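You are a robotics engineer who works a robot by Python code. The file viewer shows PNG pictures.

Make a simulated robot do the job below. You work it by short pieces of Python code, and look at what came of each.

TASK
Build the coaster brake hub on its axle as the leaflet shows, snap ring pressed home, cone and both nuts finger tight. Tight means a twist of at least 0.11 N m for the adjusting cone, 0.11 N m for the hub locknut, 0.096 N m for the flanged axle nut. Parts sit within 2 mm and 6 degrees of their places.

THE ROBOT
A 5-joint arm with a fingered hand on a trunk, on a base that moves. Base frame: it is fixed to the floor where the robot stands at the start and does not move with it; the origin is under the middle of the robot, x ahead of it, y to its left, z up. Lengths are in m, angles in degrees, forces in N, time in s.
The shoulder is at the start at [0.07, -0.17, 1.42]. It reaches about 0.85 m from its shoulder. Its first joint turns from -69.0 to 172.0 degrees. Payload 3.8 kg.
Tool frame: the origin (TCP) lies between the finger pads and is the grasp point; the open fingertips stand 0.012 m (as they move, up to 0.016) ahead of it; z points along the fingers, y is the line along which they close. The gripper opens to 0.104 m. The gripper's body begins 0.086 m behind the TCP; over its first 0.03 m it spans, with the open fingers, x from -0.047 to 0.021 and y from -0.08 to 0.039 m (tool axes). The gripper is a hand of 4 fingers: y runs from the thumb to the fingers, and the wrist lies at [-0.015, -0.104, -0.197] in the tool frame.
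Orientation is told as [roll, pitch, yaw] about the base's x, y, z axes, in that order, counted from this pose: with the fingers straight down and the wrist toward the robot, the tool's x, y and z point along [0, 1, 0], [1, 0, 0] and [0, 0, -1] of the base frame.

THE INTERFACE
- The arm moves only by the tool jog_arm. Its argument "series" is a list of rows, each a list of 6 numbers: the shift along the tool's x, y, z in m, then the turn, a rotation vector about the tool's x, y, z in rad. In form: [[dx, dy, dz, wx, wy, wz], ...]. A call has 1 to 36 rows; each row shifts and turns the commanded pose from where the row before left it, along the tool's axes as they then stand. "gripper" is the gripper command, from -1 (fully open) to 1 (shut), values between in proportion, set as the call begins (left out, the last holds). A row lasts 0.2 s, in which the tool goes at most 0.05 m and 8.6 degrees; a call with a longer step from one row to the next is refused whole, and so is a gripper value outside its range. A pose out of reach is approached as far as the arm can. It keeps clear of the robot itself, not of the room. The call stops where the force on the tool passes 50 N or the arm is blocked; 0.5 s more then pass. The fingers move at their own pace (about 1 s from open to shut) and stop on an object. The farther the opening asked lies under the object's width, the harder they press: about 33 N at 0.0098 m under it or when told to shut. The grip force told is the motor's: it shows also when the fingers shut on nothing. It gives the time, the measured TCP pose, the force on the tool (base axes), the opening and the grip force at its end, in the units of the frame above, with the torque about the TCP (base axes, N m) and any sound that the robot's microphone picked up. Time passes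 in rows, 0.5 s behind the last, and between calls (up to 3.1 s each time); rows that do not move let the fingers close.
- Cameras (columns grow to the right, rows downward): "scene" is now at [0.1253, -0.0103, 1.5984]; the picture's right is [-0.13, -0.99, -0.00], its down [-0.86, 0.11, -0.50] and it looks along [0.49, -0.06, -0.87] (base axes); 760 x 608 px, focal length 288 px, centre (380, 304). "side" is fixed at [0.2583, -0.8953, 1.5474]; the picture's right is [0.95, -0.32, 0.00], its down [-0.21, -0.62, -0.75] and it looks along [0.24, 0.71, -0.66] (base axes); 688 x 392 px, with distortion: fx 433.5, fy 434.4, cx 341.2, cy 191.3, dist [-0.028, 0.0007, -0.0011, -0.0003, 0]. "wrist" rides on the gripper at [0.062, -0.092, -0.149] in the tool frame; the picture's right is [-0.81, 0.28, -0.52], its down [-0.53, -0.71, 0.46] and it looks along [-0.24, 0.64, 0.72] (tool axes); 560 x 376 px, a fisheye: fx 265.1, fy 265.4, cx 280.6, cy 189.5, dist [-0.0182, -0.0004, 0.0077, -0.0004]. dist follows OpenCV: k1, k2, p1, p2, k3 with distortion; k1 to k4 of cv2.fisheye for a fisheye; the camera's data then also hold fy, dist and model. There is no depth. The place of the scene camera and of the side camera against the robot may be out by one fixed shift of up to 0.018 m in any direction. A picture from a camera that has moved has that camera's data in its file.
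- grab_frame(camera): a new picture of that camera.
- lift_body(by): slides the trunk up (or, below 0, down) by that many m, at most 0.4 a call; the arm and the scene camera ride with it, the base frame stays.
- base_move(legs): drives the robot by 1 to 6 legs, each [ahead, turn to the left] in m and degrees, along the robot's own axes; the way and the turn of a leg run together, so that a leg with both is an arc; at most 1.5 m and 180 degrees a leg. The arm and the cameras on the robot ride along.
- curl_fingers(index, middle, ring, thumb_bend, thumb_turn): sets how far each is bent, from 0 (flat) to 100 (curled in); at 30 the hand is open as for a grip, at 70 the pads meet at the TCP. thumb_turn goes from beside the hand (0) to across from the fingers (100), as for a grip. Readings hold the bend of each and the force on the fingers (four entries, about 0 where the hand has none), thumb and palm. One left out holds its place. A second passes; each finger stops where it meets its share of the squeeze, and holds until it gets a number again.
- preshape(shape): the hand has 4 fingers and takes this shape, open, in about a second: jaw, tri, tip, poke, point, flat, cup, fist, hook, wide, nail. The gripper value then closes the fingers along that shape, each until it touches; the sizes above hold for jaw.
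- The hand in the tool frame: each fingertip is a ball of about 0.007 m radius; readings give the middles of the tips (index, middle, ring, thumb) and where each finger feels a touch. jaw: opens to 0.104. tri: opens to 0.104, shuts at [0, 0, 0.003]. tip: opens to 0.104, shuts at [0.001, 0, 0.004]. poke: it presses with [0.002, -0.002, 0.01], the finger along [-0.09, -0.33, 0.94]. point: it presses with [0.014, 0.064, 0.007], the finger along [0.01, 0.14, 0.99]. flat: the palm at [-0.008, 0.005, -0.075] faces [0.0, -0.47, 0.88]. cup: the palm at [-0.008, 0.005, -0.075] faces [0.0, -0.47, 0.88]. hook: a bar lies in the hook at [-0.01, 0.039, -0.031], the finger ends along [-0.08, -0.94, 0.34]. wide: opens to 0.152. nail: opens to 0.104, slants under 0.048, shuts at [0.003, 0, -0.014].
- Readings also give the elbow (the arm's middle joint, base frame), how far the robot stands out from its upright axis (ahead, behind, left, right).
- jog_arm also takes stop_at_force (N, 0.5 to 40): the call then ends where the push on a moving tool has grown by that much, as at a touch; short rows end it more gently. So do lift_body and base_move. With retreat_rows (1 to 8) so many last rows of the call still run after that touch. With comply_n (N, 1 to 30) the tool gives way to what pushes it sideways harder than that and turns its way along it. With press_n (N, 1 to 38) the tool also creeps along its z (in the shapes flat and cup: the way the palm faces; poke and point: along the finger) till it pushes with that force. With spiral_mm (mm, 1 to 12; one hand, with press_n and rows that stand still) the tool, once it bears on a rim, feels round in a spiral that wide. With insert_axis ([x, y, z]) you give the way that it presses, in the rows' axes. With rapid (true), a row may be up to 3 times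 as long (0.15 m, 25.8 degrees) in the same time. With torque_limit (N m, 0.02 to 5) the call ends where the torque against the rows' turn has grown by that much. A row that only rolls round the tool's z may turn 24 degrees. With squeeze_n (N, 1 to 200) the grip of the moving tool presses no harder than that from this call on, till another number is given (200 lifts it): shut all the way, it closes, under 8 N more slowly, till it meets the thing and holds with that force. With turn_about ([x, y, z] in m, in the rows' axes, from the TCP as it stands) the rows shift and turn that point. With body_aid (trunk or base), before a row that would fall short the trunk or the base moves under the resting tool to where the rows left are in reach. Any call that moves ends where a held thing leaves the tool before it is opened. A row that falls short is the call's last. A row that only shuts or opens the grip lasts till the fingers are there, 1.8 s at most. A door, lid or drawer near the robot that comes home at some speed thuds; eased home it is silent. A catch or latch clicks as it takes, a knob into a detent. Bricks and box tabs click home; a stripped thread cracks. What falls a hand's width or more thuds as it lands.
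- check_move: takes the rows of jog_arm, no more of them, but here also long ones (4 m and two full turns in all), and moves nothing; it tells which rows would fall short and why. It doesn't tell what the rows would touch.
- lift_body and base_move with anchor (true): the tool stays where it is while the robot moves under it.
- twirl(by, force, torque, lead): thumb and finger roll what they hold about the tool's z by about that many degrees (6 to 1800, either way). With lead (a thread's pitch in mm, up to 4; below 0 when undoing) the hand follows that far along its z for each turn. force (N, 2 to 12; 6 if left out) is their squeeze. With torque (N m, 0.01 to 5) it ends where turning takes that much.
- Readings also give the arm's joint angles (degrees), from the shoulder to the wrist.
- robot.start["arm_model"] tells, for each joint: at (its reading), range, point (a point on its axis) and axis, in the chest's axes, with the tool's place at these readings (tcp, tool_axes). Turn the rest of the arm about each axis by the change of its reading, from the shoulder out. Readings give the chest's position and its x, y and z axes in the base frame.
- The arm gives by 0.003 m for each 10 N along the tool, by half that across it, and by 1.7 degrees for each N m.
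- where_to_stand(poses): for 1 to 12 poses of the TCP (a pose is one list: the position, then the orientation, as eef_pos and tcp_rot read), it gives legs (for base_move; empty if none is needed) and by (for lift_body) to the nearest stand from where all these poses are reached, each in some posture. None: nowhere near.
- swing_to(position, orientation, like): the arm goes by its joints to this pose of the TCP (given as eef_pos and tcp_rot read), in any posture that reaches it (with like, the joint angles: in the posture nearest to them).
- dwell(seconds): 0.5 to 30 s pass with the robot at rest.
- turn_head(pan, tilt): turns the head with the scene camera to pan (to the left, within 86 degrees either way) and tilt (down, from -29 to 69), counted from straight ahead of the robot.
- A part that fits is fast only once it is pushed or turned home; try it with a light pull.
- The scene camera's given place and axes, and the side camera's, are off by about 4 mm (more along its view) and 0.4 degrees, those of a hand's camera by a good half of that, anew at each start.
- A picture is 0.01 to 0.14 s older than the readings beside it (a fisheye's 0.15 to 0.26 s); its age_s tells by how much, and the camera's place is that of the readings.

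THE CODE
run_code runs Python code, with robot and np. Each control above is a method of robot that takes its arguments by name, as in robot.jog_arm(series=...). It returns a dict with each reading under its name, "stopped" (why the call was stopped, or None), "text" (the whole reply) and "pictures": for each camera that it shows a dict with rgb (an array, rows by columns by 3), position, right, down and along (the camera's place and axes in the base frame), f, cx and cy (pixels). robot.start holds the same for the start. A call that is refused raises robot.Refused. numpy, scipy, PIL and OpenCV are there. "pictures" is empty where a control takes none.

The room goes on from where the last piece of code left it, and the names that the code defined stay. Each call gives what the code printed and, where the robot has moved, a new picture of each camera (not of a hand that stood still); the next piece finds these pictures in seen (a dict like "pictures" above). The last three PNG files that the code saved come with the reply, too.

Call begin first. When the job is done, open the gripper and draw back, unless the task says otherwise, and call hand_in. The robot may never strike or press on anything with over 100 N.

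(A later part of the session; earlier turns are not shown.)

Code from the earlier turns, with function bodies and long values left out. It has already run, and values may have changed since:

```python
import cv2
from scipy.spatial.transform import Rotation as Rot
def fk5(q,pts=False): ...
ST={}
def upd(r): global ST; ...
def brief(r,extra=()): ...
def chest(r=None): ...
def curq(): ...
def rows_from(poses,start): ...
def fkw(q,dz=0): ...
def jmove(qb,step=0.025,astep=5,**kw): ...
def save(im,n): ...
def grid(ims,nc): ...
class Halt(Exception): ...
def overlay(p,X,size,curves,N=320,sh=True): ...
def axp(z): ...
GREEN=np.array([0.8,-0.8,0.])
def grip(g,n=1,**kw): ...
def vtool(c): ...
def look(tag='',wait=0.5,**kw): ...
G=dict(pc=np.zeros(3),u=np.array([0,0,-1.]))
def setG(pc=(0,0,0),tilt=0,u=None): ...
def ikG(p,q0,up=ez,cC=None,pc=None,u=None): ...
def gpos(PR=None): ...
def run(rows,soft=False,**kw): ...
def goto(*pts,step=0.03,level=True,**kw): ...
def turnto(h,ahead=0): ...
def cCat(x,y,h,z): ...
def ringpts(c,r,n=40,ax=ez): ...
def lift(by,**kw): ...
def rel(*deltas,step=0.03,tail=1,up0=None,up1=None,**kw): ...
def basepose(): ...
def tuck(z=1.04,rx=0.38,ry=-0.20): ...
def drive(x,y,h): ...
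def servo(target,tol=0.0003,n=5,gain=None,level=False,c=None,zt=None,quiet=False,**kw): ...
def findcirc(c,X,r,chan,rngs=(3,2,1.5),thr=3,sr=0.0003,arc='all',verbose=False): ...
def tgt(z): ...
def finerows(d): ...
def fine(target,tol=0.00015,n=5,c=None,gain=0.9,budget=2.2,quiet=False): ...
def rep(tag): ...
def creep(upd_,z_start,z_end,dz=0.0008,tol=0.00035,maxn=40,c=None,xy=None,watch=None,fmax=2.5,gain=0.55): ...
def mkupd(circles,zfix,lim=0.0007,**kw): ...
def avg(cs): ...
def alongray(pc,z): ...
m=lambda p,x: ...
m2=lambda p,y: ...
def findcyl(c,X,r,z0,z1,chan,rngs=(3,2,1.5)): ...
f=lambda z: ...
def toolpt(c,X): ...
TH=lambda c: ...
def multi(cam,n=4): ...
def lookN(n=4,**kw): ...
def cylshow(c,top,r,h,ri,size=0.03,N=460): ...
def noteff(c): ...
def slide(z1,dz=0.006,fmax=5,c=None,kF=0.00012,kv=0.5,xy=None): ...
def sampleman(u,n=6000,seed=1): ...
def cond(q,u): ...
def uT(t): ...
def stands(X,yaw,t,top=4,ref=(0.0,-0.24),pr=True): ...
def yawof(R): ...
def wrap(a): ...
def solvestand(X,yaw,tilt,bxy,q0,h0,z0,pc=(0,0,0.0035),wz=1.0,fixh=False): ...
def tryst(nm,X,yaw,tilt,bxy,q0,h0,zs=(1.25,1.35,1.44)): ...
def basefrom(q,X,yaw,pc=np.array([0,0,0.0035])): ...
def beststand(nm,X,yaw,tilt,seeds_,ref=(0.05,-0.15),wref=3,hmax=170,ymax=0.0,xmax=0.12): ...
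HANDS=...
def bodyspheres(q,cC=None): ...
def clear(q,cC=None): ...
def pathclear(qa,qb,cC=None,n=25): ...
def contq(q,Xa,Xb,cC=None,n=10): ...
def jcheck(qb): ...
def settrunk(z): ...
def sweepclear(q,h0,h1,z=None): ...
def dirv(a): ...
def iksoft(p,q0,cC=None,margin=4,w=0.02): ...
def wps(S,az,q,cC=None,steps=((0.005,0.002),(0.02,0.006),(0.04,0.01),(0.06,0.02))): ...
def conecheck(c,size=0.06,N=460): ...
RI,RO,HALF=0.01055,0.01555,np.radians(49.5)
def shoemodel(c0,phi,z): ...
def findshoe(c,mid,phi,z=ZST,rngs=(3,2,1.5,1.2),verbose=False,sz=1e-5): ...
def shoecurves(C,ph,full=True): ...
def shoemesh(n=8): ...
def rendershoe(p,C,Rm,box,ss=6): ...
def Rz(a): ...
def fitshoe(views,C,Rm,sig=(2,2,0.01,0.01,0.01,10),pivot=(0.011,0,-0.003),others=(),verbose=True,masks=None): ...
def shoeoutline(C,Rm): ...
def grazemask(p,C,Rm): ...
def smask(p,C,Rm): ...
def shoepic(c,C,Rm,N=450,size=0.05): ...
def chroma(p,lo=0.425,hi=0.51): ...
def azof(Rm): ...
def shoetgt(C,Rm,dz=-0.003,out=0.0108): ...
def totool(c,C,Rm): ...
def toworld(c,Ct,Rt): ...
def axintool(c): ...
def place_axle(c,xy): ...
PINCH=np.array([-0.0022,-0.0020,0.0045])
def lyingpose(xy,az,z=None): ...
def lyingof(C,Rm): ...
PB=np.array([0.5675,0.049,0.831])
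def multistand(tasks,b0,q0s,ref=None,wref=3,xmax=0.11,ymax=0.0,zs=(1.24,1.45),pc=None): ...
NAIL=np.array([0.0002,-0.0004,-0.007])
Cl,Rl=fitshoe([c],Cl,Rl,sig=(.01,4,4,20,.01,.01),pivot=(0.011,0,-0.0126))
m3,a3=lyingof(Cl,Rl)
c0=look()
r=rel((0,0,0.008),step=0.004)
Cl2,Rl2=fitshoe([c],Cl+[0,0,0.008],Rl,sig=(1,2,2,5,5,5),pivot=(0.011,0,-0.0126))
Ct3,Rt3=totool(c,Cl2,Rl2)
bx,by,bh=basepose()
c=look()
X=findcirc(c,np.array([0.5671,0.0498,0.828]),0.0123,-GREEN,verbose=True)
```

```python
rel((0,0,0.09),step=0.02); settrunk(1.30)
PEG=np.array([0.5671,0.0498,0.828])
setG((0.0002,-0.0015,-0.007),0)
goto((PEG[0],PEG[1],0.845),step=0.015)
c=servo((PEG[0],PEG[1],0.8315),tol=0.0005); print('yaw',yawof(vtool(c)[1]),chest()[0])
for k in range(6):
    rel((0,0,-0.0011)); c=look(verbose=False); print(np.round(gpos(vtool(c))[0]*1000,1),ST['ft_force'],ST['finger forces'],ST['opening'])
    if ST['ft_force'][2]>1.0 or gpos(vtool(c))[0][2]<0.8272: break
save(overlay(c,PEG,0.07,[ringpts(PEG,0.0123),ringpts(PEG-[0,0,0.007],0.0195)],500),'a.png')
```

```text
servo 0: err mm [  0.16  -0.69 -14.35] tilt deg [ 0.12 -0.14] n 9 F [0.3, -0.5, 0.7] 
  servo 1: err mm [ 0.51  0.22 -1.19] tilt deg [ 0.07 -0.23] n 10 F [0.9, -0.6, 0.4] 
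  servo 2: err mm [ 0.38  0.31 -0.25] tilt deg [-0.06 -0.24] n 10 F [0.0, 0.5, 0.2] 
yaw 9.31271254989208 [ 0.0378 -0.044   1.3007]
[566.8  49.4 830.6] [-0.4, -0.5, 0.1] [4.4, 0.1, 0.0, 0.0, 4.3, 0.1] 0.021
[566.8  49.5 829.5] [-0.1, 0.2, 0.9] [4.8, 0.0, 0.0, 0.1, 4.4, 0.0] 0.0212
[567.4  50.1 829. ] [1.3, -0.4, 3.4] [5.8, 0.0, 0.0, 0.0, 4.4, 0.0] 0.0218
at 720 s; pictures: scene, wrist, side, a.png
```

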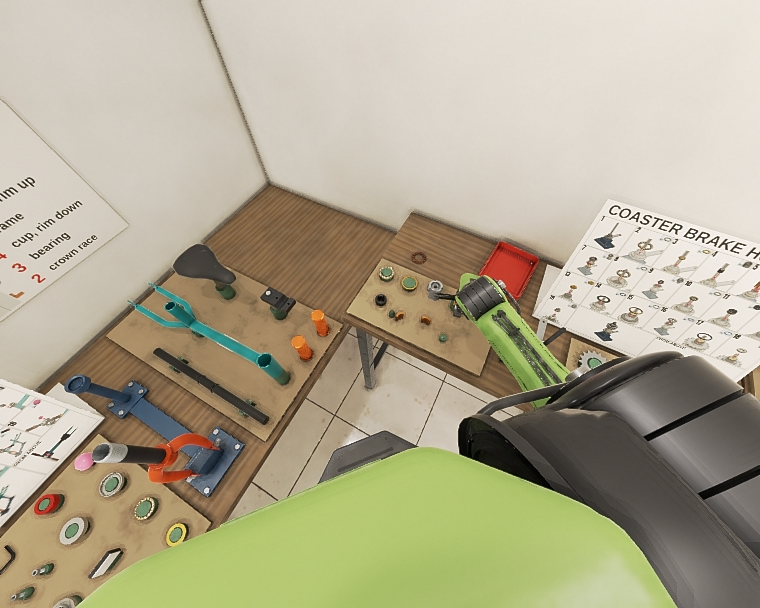

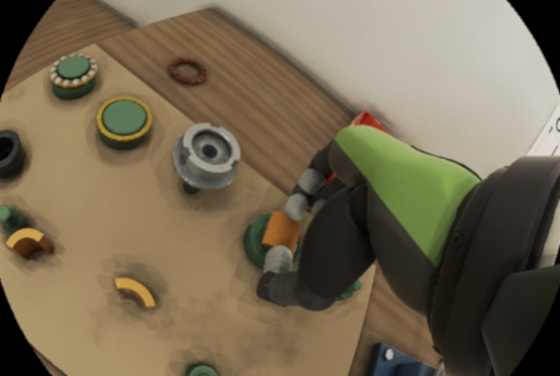

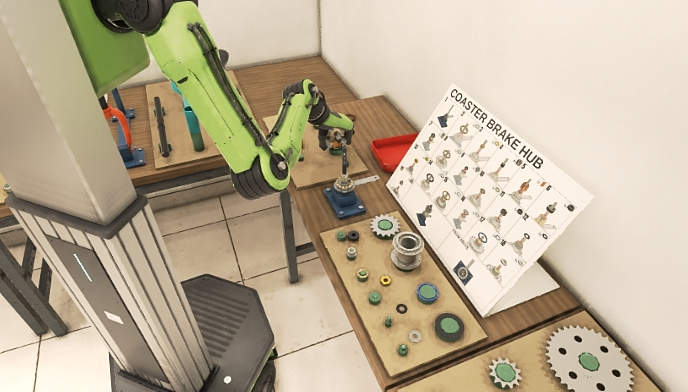

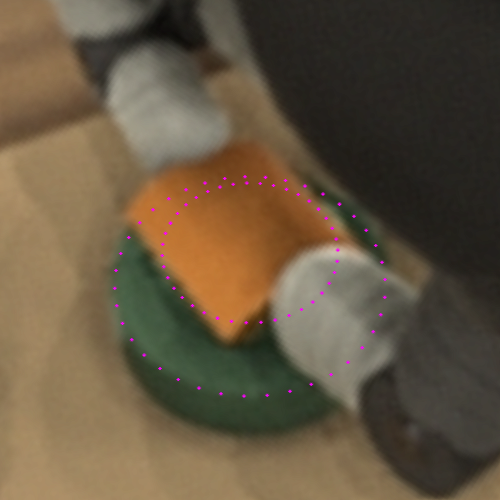

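```python
grip(0.37,n=2); rel((0,0,0.012),step=0.004); c1=look()
rel((0,0,0.02),step=0.01); c2=look()
rel((-0.01,-0.04,0.0),step=0.02); c3=look()
Cl,Rl=lyingpose(PEG,10,0.829)
for k in range(2): Cl,Rl=fitshoe([c1,c2,c3],Cl,Rl,sig=(2,3,3,10,3,3),pivot=(0.011,0,-0.0126))
print(lyingof(Cl,Rl),np.round(Rl,3))
save(grid([shoepic(k,Cl,Rl,330,0.06) for k in (c1,c2,c3)],1),'a.png')
```

```text
loc n=9 med=0.22 w=[-0.   0.1 -0.1 -0.6 -0.  -3.2] sdTCP=[0.13 0.13 0.36]
 loc n=9 med=0.23 w=[-0.2 -0.3 -0.2 -0.4  0.3 -0.8] sdTCP=[0.15 0.16 0.37]
 loc n=11 med=0.17 w=[ 0.8 -0.8 -0.9 -0.5 -1.2  0.9] sdTCP=[0.15 0.14 0.35]
   shoe fit [-2.98  0.01  1.52  1.5   1.47  3.24] sd [0.47 0.15 0.27 0.44 0.88 0.59] cost 95.8
   shoe fit [-0.24  0.09  0.12  0.07  0.4   0.16] sd [0.48 0.18 0.26 0.44 0.88 0.61] cost 91.0
(array([0.569 , 0.0507, 0.8189]), np.float64(11.504098801438639)) [[-0.021  0.201  0.979]
 [-0.064 -0.978  0.199]
 [ 0.998 -0.059  0.033]]
at 726 s; pictures: scene, wrist, side, a.png
```

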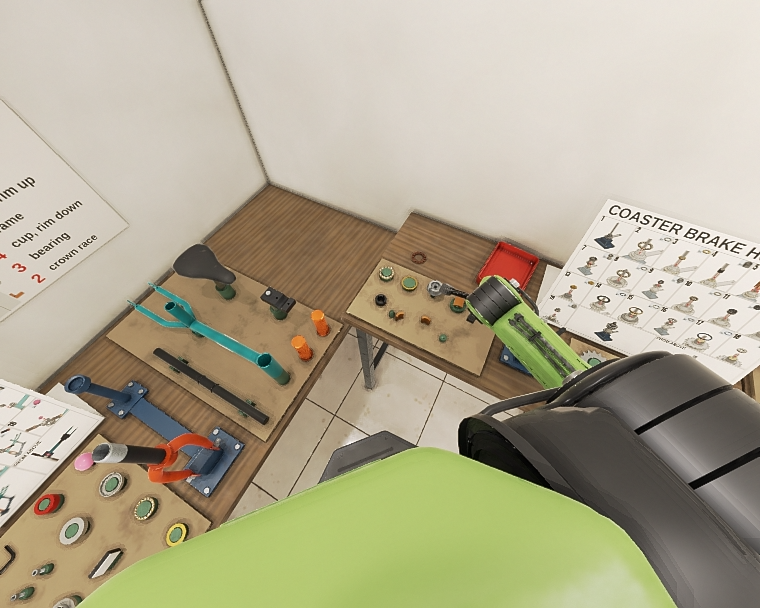

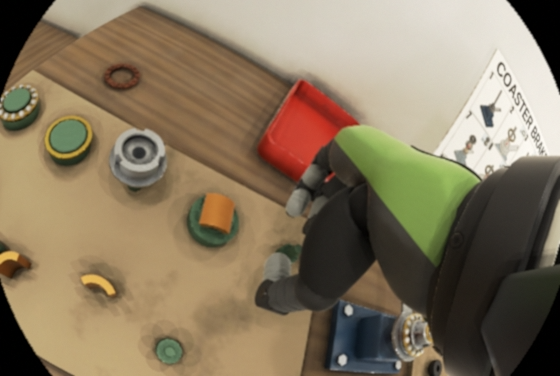

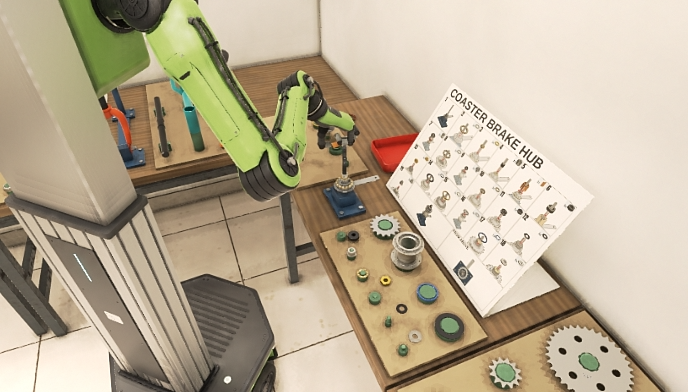

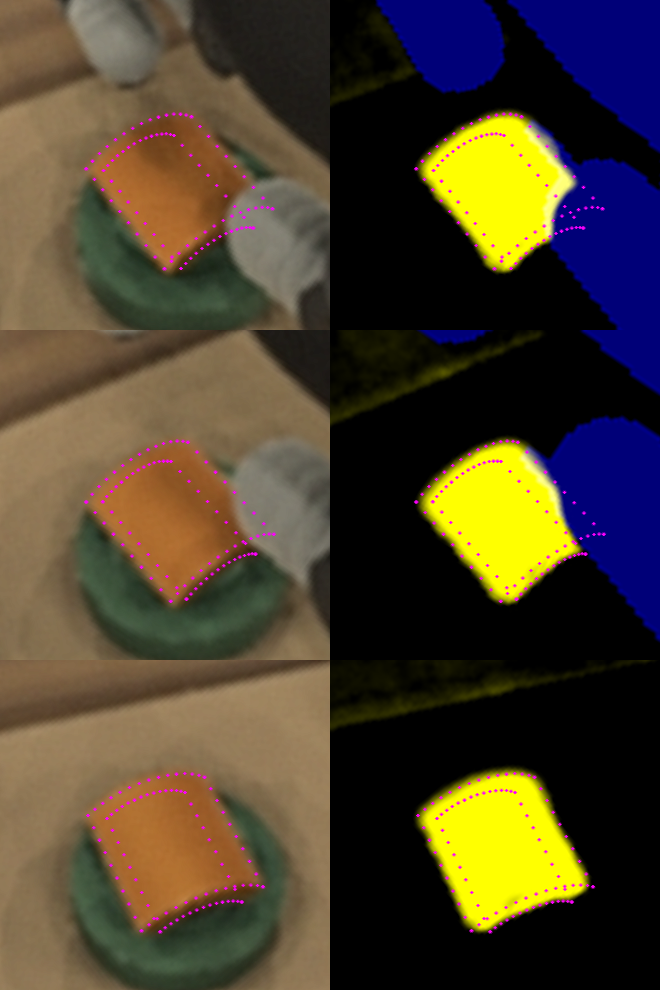

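```python
LYV=[c1,c2,c3]
setG(PINCH,0); upd(robot.preshape(shape='tip')); grip(0.3,n=2)
rel((0,0,0.08)); settrunk(1.41); tuck()
XP=np.r_[Cl[:2],0.8316]-0.003*dirv(11.5)
o=beststand('pickB',XP,101.5,40,[[-50,66,44,67,103]],xmax=0.11)
q,b=o[0][1],o[0][2]; G['u']=uT(40); print(clear(q,cCat(*b))); G['u']=uT(0)
print(sweepclear(curq(),51,-75))
drive(b[0],b[1],b[2]); qB=q; bB=b
print(basepose(),curq())
```

```text
pickB yaw 101.5 tilt 40: cost 4.3 base [  0.11  -0.37 116.02   1.24] q [-48.  70.  37.  74. 107.] cond 3.5
{'axle': np.float64(0.08887182131976691), 'table': np.float64(-0.01), 'left': np.float64(0.2522735950487238), 'fork': np.float64(0.5841115591123383), 'shell': np.float64(0.24572439440510066), 'driver': np.float64(0.0037286315772941375), 'leaf': np.float64(0.036051730363674095), 'wall': np.float64(0.05808127759554198)}
{'axle': 0.07, 'table': 0.198, 'left': 0.166, 'fork': 0.35, 'shell': 0.199, 'driver': 0.172, 'leaf': 0.239, 'wall': 0.32}
Traceback (most recent call last):
  File "code98", line 8, in <module>
    drive(b[0],b[1],b[2]); qB=q; bB=b
    ~~~~~^^^^^^^^^^^^^^^^
  File "code41", line 32, in drive
    r=upd(robot.base_move(legs=[[0,float(hh-h0)],[float(sg*d),0],[0,float(h-hh)]])); print('base',np.round(basepose(),3),r['stopped'])
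          ~~~~~~~~~~~~~~~^^^^^^^^^^^^^^^^^^^^^^^^^^^^^^^^^^^^^^^^^^^^^^^^^^^^^^^^^
Refused: 193.86896138160506 is not a number from -180 to 180
at 735 s; pictures: scene, wrist, side
```

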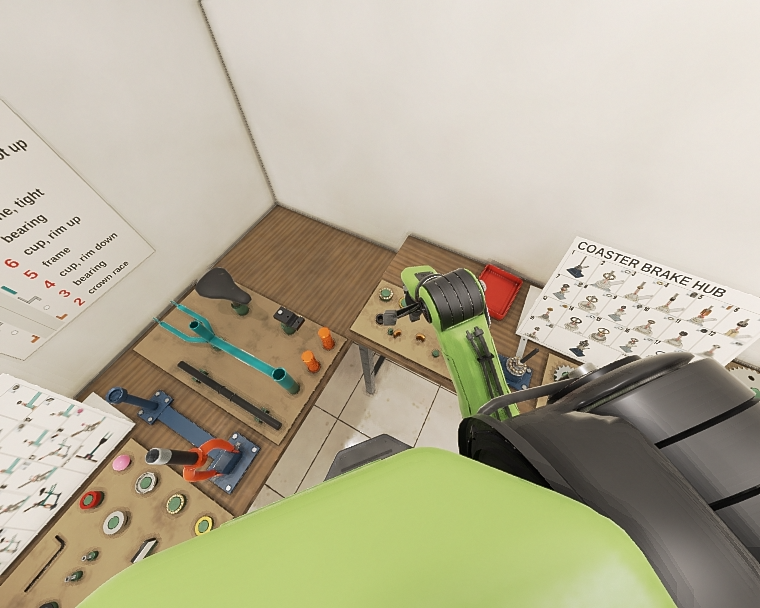

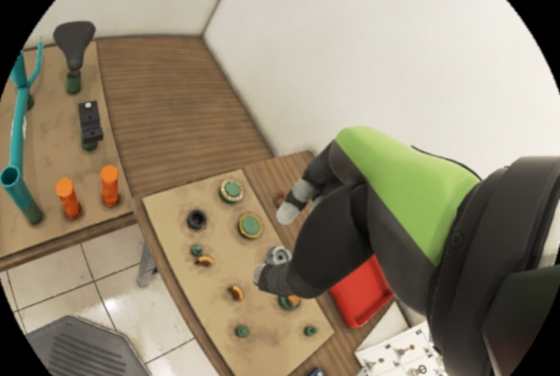

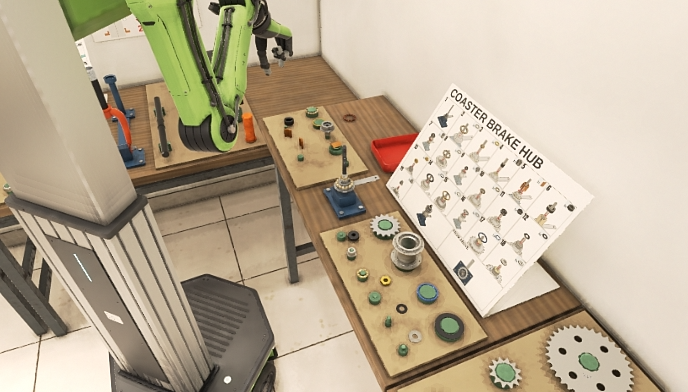

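```python
def drive(x,y,h):
    x0,y0,h0=basepose(); d=np.hypot(x-x0,y-y0); a=np.degrees(np.arctan2(y-y0,x-x0)); opts=[]
    hmax=125 if max(y,y0)<-0.2 else 72
    for sg,hh in((1,a),(-1,a-180),(-1,a+180)):
        if -125<=hh<=hmax: opts.append((abs(hh-h0)+abs(h-hh),sg,hh))
    _,sg,hh=min(opts)
    sp=lambda t:[[0,float(t)]] if abs(t)<170 else [[0,float(t/2)]]*2
    r=upd(robot.base_move(legs=sp(hh-h0)+[[float(sg*d),0]]+sp(h-hh))); print('base',np.round(basepose(),3),r['stopped'])
    if r['stopped']: raise Halt()
    return r
print(np.round(HANDS,3))
R3_=lambda d:{k:round(float(x),3) for k,x in d.items()}
for tl in (40,35,30):
    o=beststand('pickB',XP,101.5,tl,[[-50,66,44,67,103]],xmax=0.11); q,b=o[0][1],o[0][2]; print(R3_(clear(q,cCat(*b))))
    o=beststand('seat',axp(0.8895)+0.0101*dirv(152.5),62.5,tl-90,[[-23,0,113,-31,-63]]); q,b=o[0][1],o[0][2]; print(R3_(clear(q,cCat(*b))))
```

```text
[[ 0.     0.03   0.003  0.01 ]
 [ 0.    -0.03   0.003  0.01 ]
 [ 0.     0.04  -0.035  0.01 ]
 [ 0.    -0.04  -0.02   0.012]
 [ 0.    -0.04  -0.06   0.018]
 [-0.01   0.03  -0.033  0.01 ]
 [-0.028  0.028 -0.035  0.01 ]
 [-0.028  0.004 -0.035  0.01 ]
 [ 0.01   0.028 -0.085  0.014]
 [-0.033  0.022 -0.08   0.014]
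 [-0.012 -0.035 -0.11   0.035]
 [-0.015 -0.07  -0.15   0.042]
 [ 0.062 -0.092 -0.149  0.022]]
pickB yaw 101.5 tilt 40: cost 4.3 base [  0.11  -0.37 116.02   1.24] q [-48.  70.  37.  74. 107.] cond 3.5
{'axle': 0.089, 'table': -0.01, 'left': 0.252, 'fork': 0.584, 'shell': 0.246, 'driver': 0.004, 'leaf': 0.036, 'wall': 0.058}
seat yaw 62.5 tilt -50: cost 2.8 base [ 0.05 -0.08 17.09  1.38] q [-23.   0. 113. -31. -63.] cond 3.0
{'axle': 0.007, 'table': 0.044, 'left': 0.339, 'fork': 0.484, 'shell': 0.18, 'driver': 0.188, 'leaf': 0.132, 'wall': 0.303}
pickB yaw 101.5 tilt 35: cost 4.5 base [  0.11  -0.35 116.26   1.28] q [-51.  67.  42.  67. 100.] cond 3.7
{'axle': 0.109, 'table': -0.01, 'left': 0.252, 'fork': 0.584, 'shell': 0.267, 'driver': 0.004, 'leaf': 0.045, 'wall': 0.071}
seat yaw 62.5 tilt -55: cost 2.9 base [ 0.05 -0.06 15.12  1.38] q [-24.   0. 112. -25. -67.] cond 3.0
{'axle': 0.011, 'table': 0.044, 'left': 0.336, 'fork': 0.469, 'shell': 0.18, 'driver': 0.187, 'leaf': 0.132, 'wall': 0.303}
pickB yaw 101.5 tilt 30: cost 4.7 base [  0.11  -0.31 115.73   1.32] q [-53.  63.  46.  59.  92.] cond 3.8
{'axle': 0.123, 'table': -0.01, 'left': 0.252, 'fork': 0.584, 'shell': 0.283, 'driver': 0.004, 'leaf': 0.051, 'wall': 0.085}
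seat yaw 62.5 tilt -60: cost 3.0 base [ 0.05 -0.05 13.53  1.38] q [-25.  -0. 110. -18. -71.] cond 3.0
{'axle': 0.015, 'table': 0.044, 'left': 0.334, 'fork': 0.456, 'shell': 0.18, 'driver': 0.186, 'leaf': 0.132, 'wall': 0.303}
at 735 s; pictures: none, as the robot has not moved
```

```python
def tune(X,yaw,tilt,q0,z0,tol=1.0,n=3):
    """turn on the spot until the pose has the wanted yaw; returns q and trunk height"""
    for k in range(n+1):
        bx,by,bh=basepose(); cC=cCat(bx,by,bh,z0); q,e=ikG(X,np.array(q0,float),cC=cC,u=uT(tilt)); yw=yawof(cC[1]@fk5(q)[1])
        qf,_,zf,ef=solvestand(X,yaw,tilt,(bx,by),q,bh,z0,pc=G['pc'],wz=0.01,fixh=True)
        print(f'  heading {bh:.1f} yaw {yw:.1f} e {e:.4f} q',np.round(q),f'| by trunk alone z {zf:.3f} e {ef:.2f}',np.round(qf))
        if e<1e-4 and abs(wrap(yw-yaw))<tol: return q,z0
        if ef<0.3 and abs(zf-z0)<0.03: return qf,zf
        if k==n: break
        q2,h2,z2,e2=solvestand(X,yaw,tilt,(bx,by),q,bh,z0,pc=G['pc'],wz=30); print('   ->',round(h2,1),round(z2,3),round(e2,2),np.round(q2))
        if abs(h2-bh)>15 or e2>2: break
        turnto(h2); z0=z2; q0=q2
    return q,z0
drive(0.11,-0.35,116)
qP,zP=tune(XP,101.5,35,[-51,67,42,67,100],1.28)
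print(qP,zP,curq())
```

```text
base [  0.112  -0.354 117.969] None
  heading 118.0 yaw 103.2 e 0.0000 q [-51.  66.  39.  69.  99.] | by trunk alone z 1.286 e 0.00 [-50.  66.  39.  68. 100.]
[-50.076   65.545   39.4965  67.6852  99.918 ] 1.2861454653197057 [ -7.5   9.5 141.2 -97.6  16.2]
at 750 s; pictures: scene, wrist, side
```

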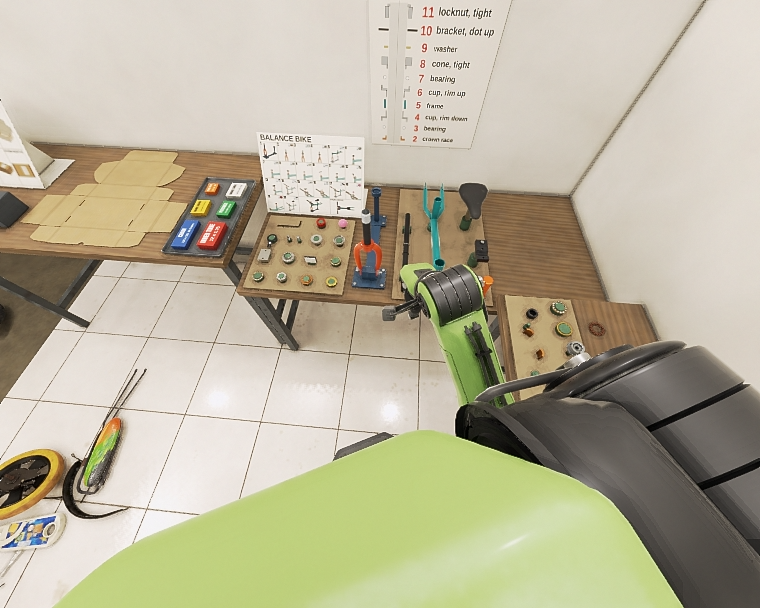

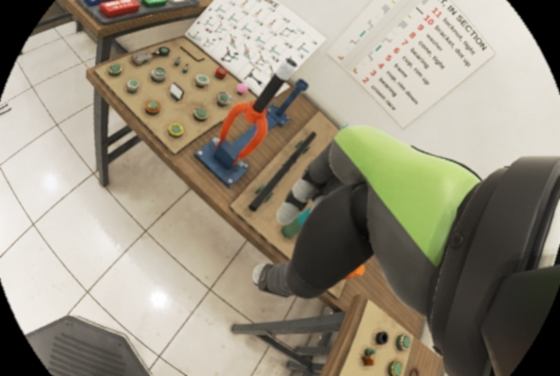

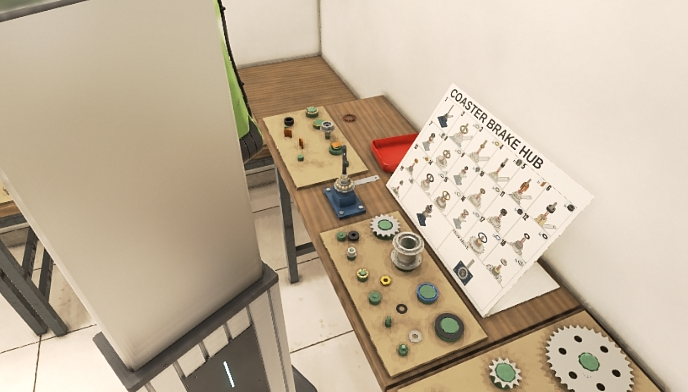

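```python
t=jcheck(qP); pc_=pathclear(curq(),qP)
if min(pc_.values())>0.035 and ('all' in t.lower() or 'reach' in t.lower()) and 'short' not in t.lower():
    r=jmove(qP); brief(r,['joint angles','chest position']); setG(PINCH,35); c=look(); print(gpos(vtool(c)),yawof(vtool(c)[1]))
```

```text
{'axle': 0.066, 'table': -0.011, 'left': 0.063, 'fork': 0.166, 'shell': 0.241, 'driver': 0.009, 'leaf': 0.078, 'wall': 0.072}
every row is in reach
at 750 s; pictures: scene, wrist, side
```

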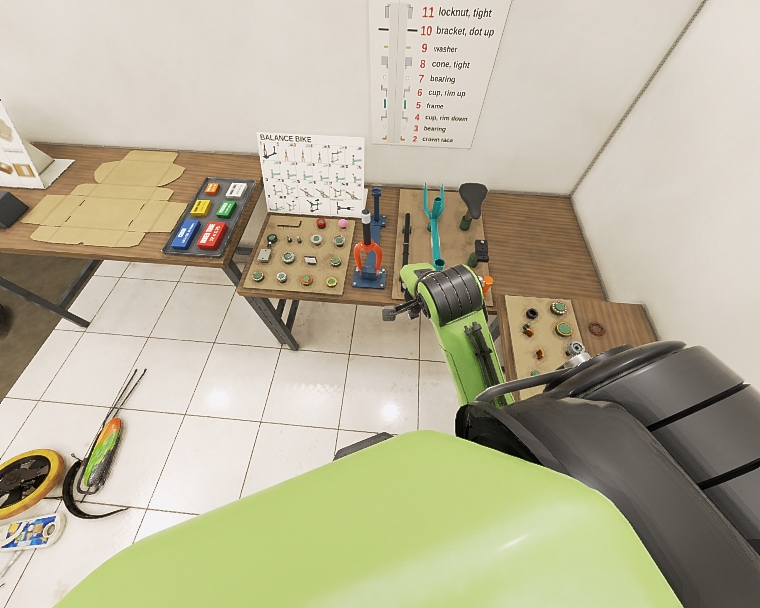

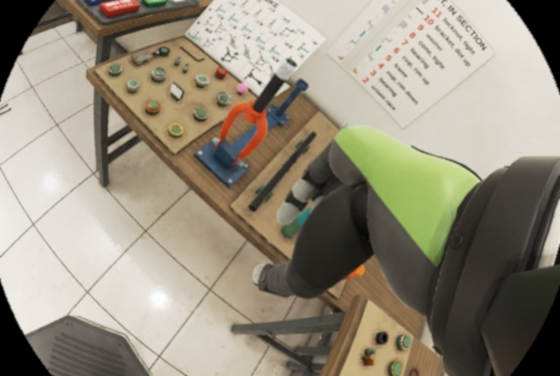

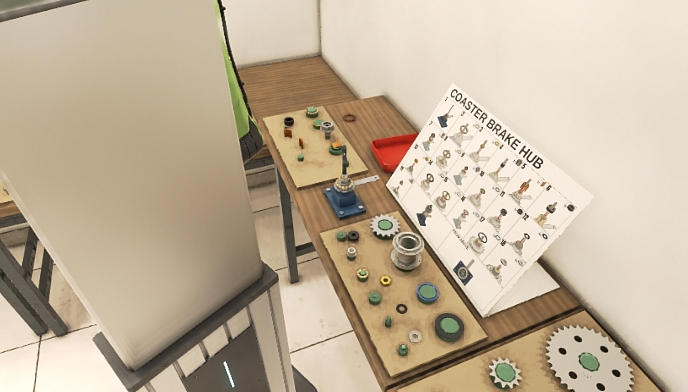

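```python
import itertools
def jplan(qb,qa=None,cC=None,fr=(0.1,0.5,0.9),want=0.07):
    qa=curq() if qa is None else qa; qb=np.array(qb,float)
    sc=lambda a,b,n=8:min(min(clear(a+(b-a)*t,cC).values()) for t in np.linspace(0,1,n))
    lim=min(want,min(clear(qa,cC).values()),min(clear(qb,cC).values()))-1e-4
    if sc(qa,qb,20)>=lim: return [[qb]]
    out=[]
    for f_ in itertools.product(fr,repeat=5):
        f_=np.array(f_); v=qa+(qb-qa)*f_
        if min(clear(v,cC).values())<lim: continue
        s_=min(sc(qa,v),sc(v,qb)); out.append((min(s_,lim)-0.004*np.abs(f_-f_.mean()).sum(),v))
    out.sort(key=lambda o:-o[0]); return [[v,qb] for s_,v in out[:6]]
def jrows(qs,step=0.03,astep=6):
    qa=curq(); poses=[]
    for qb in qs:
        ps=[fkw(qa+(qb-qa)*t) for t in np.linspace(0,1,21)]
        L=max(np.linalg.norm(ps[i+1][0]-ps[i][0]) for i in range(20))*20; A=max(np.degrees(Rot.from_matrix(ps[i][1].T@ps[i+1][1]).magnitude()) for i in range(20))*20
        n=int(max(2,np.ceil(max(L/step,A/astep)))); poses+=[fkw(qa+(qb-qa)*t) for t in np.linspace(0,1,n+1)[1:]]; qa=qb
    return rows_from(poses,fkw(curq()))
def jgo(qb,need=0.035,step=0.03,astep=6,**kw):
    for W in jplan(qb,**kw):
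        qs=[curq()]+W; cl=[pathclear(a,b) for a,b in zip(qs[:-1],qs[1:])]; m=min(min(d.values()) for d in cl)
        t=robot.check_move(series=jrows(W,0.08,14)[:36])['text'].split('\n')[0]
        print(' via',np.round(W[0]),'clear',m,t[:100])
        if m>=need and t.startswith('every row'):
            r=run(jrows(W,step,astep)+[[0]*6]); print(' q',curq(),'err',np.round(curq()-qb,1)); return r
    raise Halt()
jgo(qP); setG(PINCH,35); c=look(); print(gpos(vtool(c)),yawof(vtool(c)[1]),chest()[0])
```

```text
via [-46.  60.  90.  51.  92.] clear 0.069 every row is in reach
 q [-50.1  65.6  39.3  68.  100.1] err [-0.   0.1 -0.2  0.3  0.2]
 loc n=6 med=0.17 w=[-1.8 -0.3  0.6 -0.6  3.1 -1.8] sdTCP=[0.51 0.41 0.71]
(array([0.577 , 0.0512, 0.9558]), array([0.0091, 0.0033, 0.9999])) 101.36227563575437 [ 0.1129 -0.3546  1.4083]
at 758 s; pictures: scene, wrist, side
```

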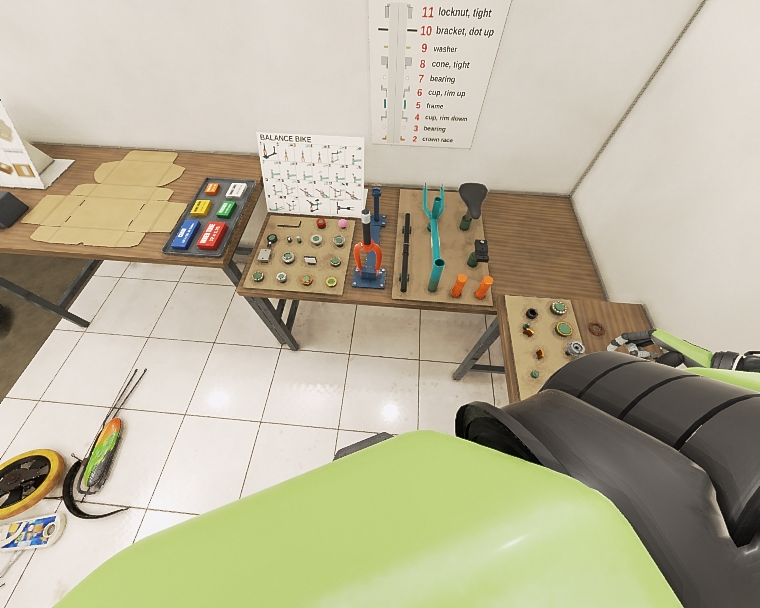

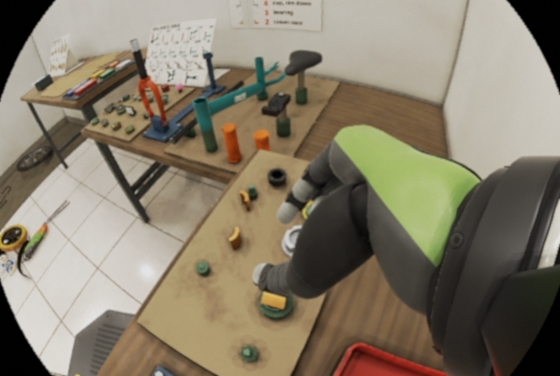

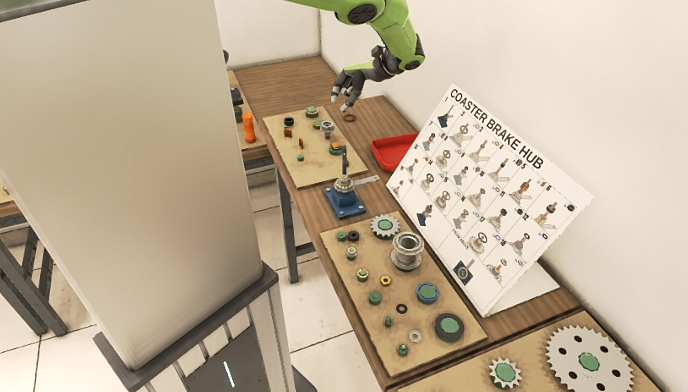

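```python
grip(0.35,n=2); lift(-0.06); v1=look()
rel((0.0,-0.035,0),step=0.02); v2=look()
rel((0.03,0.0,-0.02),step=0.02); v3=look()
rel((0.0,0.035,0.02),step=0.02); v4=look()
rel((-0.03,0,0),step=0.02); v5=look()
print(gpos(vtool(v5)),yawof(vtool(v5)[1]),chest()[0],ST['opening'])
VV=[v1,v2,v3,v4,v5]
C4,R4=lyingpose(lyingof(Cl,Rl)[0],11.5,0.8283)
for k in range(2): C4,R4=fitshoe(VV+LYV,C4,R4,sig=(2,3,3,10,.01,.01),pivot=(0.011,0,-0.0126))
print(lyingof(C4,R4),'base z',C4[2]+RI*np.cos(HALF))
save(grid([shoepic(k,C4,R4,300,0.06) for k in VV+LYV[2:]],2),'a.png')
```

```text
loc n=10 med=0.19 w=[-2.4  0.4 -0.6 -0.   1.6 -1.2] sdTCP=[0.35 0.28 0.49]
 loc n=13 med=0.24 w=[-3.1  0.7  0.2 -0.1  3.1 -1.3] sdTCP=[0.33 0.25 0.6 ]
 loc n=20 med=0.15 w=[-3.3  1.1  0.3 -0.2  3.3 -2.8] sdTCP=[0.2  0.24 0.31]
 loc n=15 med=0.23 w=[-2.6 -0.7  0.9 -2.3  3.  -0.6] sdTCP=[0.35 0.32 0.55]
 loc n=7 med=0.17 w=[-3.4 -0.5  0.  -0.4  3.3  4.3] sdTCP=[0.45 0.29 0.66]
(array([0.5763, 0.0525, 0.8962]), array([ 0.0034, -0.0012,  0.9999])) 101.67241022904511 [ 0.1128 -0.3544  1.3489] 0.0347
   shoe fit [-0.79 -0.   -1.21  0.07  0.    0.  ] sd [0.09 0.05 0.06 0.33 0.01 0.01] cost 1653.6
   shoe fit [-0.   -0.   -0.    0.02  0.    0.  ] sd [0.09 0.05 0.06 0.33 0.01 0.01] cost 1651.3
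(array([0.5678, 0.0505, 0.8207]), np.float64(11.592713079794567)) base z 0.8275101176558609
at 767 s; pictures: scene, wrist, side, a.png
```

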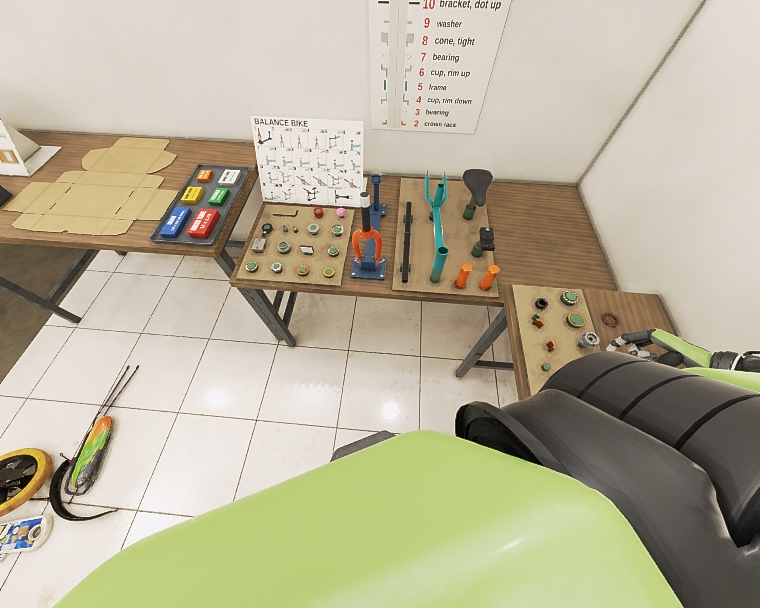

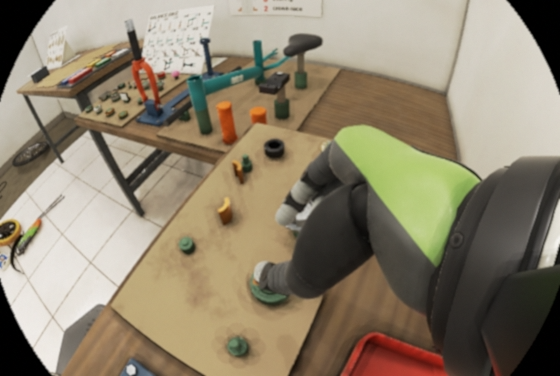

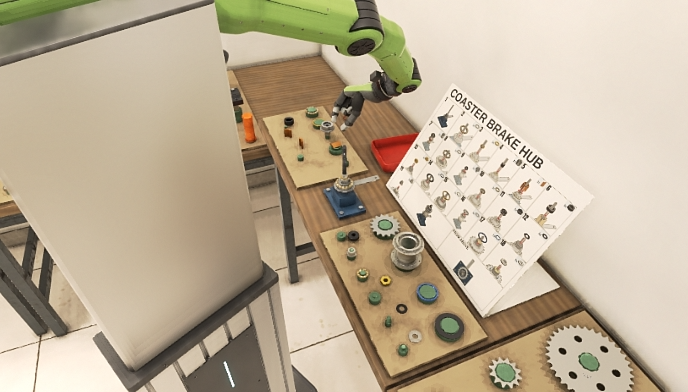

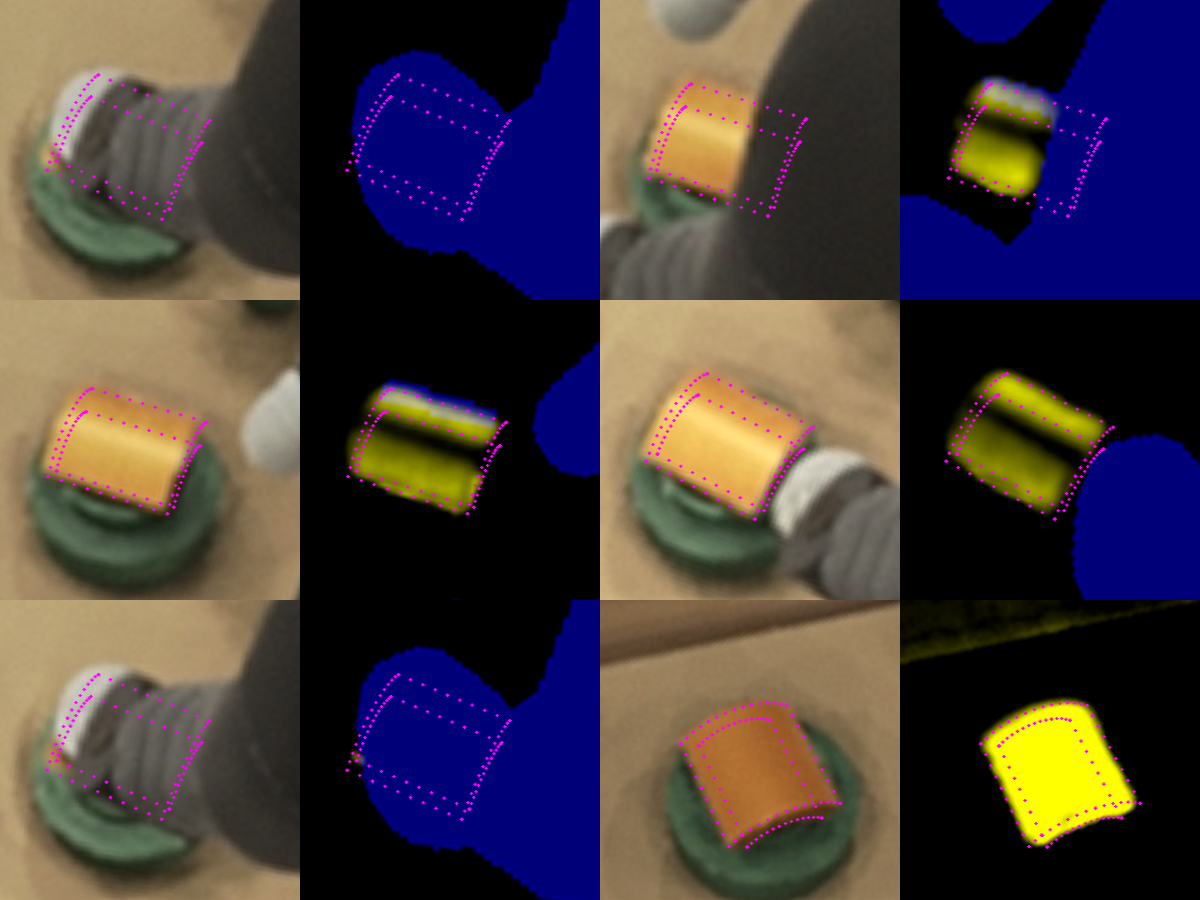

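```python
chroma0=chroma
def chroma(p,lo=0.425,hi=0.51):
    im=cv2.GaussianBlur(np.asarray(p['rgb'],np.float32),(0,0),0.5)
    return np.maximum(chroma0(p,lo,hi),np.clip((im[...,0]-im[...,2]-85)/45,0,1))
for k in range(2): C4,R4=fitshoe(VV+LYV,C4,R4,sig=(2,3,3,10,.01,.01),pivot=(0.011,0,-0.0126))
print(lyingof(C4,R4),'base z',C4[2]+RI*np.cos(HALF))
for v in (v2,v3,v4,LYV[0],LYV[2]): fitshoe([v],C4,R4,sig=(.01,3,3,10,.01,.01),pivot=(0.011,0,-0.0126))
save(grid([shoepic(k,C4,R4,330,0.05) for k in (v2,v3,v4,LYV[2])],2),'a.png')
```

```text
shoe fit [ 0.8  -0.13 -0.58 -0.32  0.    0.  ] sd [0.09 0.05 0.06 0.33 0.01 0.01] cost 496.5
   shoe fit [ 0.02 -0.   -0.01 -0.03  0.    0.  ] sd [0.09 0.05 0.06 0.33 0.01 0.01] cost 496.6
(array([0.5672, 0.0505, 0.8215]), np.float64(11.237732414518673)) base z 0.828323952912838
   shoe fit [ 0.   -0.71  0.22  2.8   0.    0.  ] sd [0.01 0.2  0.19 1.67 0.01 0.01] cost 82.4
   shoe fit [ 0.    0.54 -0.54  3.17  0.    0.  ] sd [0.01 0.14 0.14 1.02 0.01 0.01] cost 102.1
   shoe fit [ 0.    0.2  -1.03  1.04  0.    0.  ] sd [0.01 0.14 0.14 0.93 0.01 0.01] cost 57.8
   shoe fit [ 0.    0.07 -0.3  -0.53  0.    0.  ] sd [0.01 0.09 0.11 0.68 0.01 0.01] cost 35.6
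   shoe fit [ 0.   -0.05  0.45 -0.31  0.    0.  ] sd [0.01 0.09 0.09 0.61 0.01 0.01] cost 52.7
at 767 s; pictures: a.png
```

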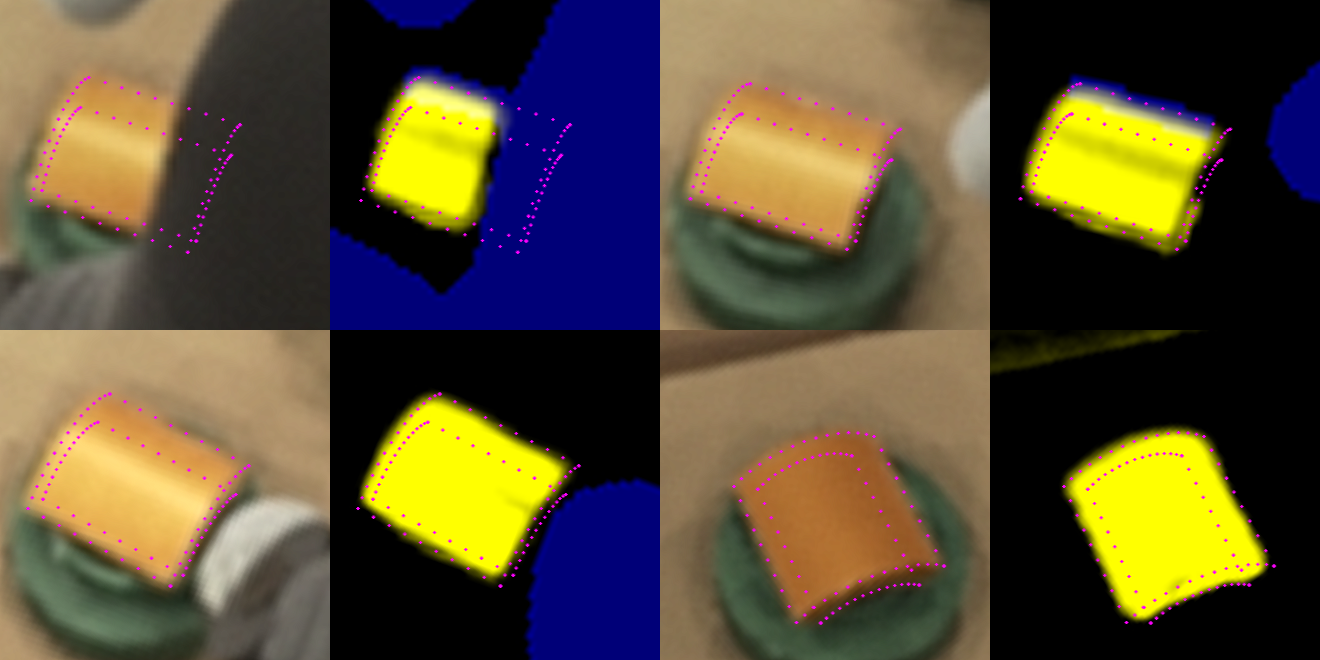

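```python
def lytgt(c):
    C2,R2=fitshoe([c],C4,R4,sig=(.01,2,1.0,1.0,.01,.01),pivot=(0.011,0,-0.0126),verbose=False); c['shoe']=(C2,R2); return C2+R2@np.array([0.0101,0,-0.006])
T4=C4+R4@np.array([0.0101,0,-0.006]); print(T4)
lift(-0.04); c=servo((T4[0],T4[1],0.855),tol=0.0008)
lift(-0.018); c=look(); print(gpos(vtool(c)),ST['finger forces'],ST['ft_force'])
c=servo(T4,tol=0.0004,zt=0.0004,c=c,level=True); print('yaw',yawof(vtool(c)[1]),'shoe-based target diff',np.round((lytgt(c)-T4)*1000,2),ST['finger forces'])
save(shoepic(c,C4,R4,500,0.07),'a.png')
```

```text
[0.5737 0.0518 0.8316]
  servo 0: err mm [-0.99 -0.53  0.94] tilt deg [ 0.38 -0.02] n 15 F [0.8, 0.6, -0.7] 
  servo 1: err mm [ 0.13 -0.21  0.1 ] tilt deg [0.38 0.05] n 14 F [0.3, 0.1, -0.1] 
 loc n=17 med=0.24 w=[-3.2  0.4 -1.1  0.3  1.7 -0.8] sdTCP=[0.22 0.18 0.32]
(array([0.5745, 0.052 , 0.8378]), array([ 0.0039, -0.0018,  0.9999])) [0.1, 0.0, 0.1, 0.0, 0.0, 0.1] [-0.5, 0.0, 0.3]
  servo 0: err mm [-0.81 -0.19 -6.23] tilt deg [ 0.23 -0.1 ] n 17 F [-0.5, 0.0, 0.3] 
  servo 1: err mm [-0.11  0.45 -0.1 ] tilt deg [0.33 0.06] n 17 F [-0.1, -0.3, 0.4] 
  servo 2: err mm [-0.11  0.57 -0.2 ] tilt deg [0.33 0.07] n 17 F [0.4, -0.7, 0.2] 
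  servo 3: err mm [-0.62 -0.4  -0.66] tilt deg [ 0.22 -0.12] n 16 F [0.6, 0.8, 0.3] 
  servo 4: err mm [-0.26  0.43 -0.02] tilt deg [ 0.33 -0.02] n 17 F [0.3, -0.7, 0.0] 
  servo 5: err mm [ 0.46 -0.76  0.56] tilt deg [ 0.2  -0.05] n 17 F [0.9, -0.1, -0.1] 
yaw 100.48017346039609 shoe-based target diff [-0.83 -0.54  0.  ] [0.0, 0.0, 0.0, 0.0, 0.0, 0.1]
at 776 s; pictures: scene, wrist, side, a.png
```

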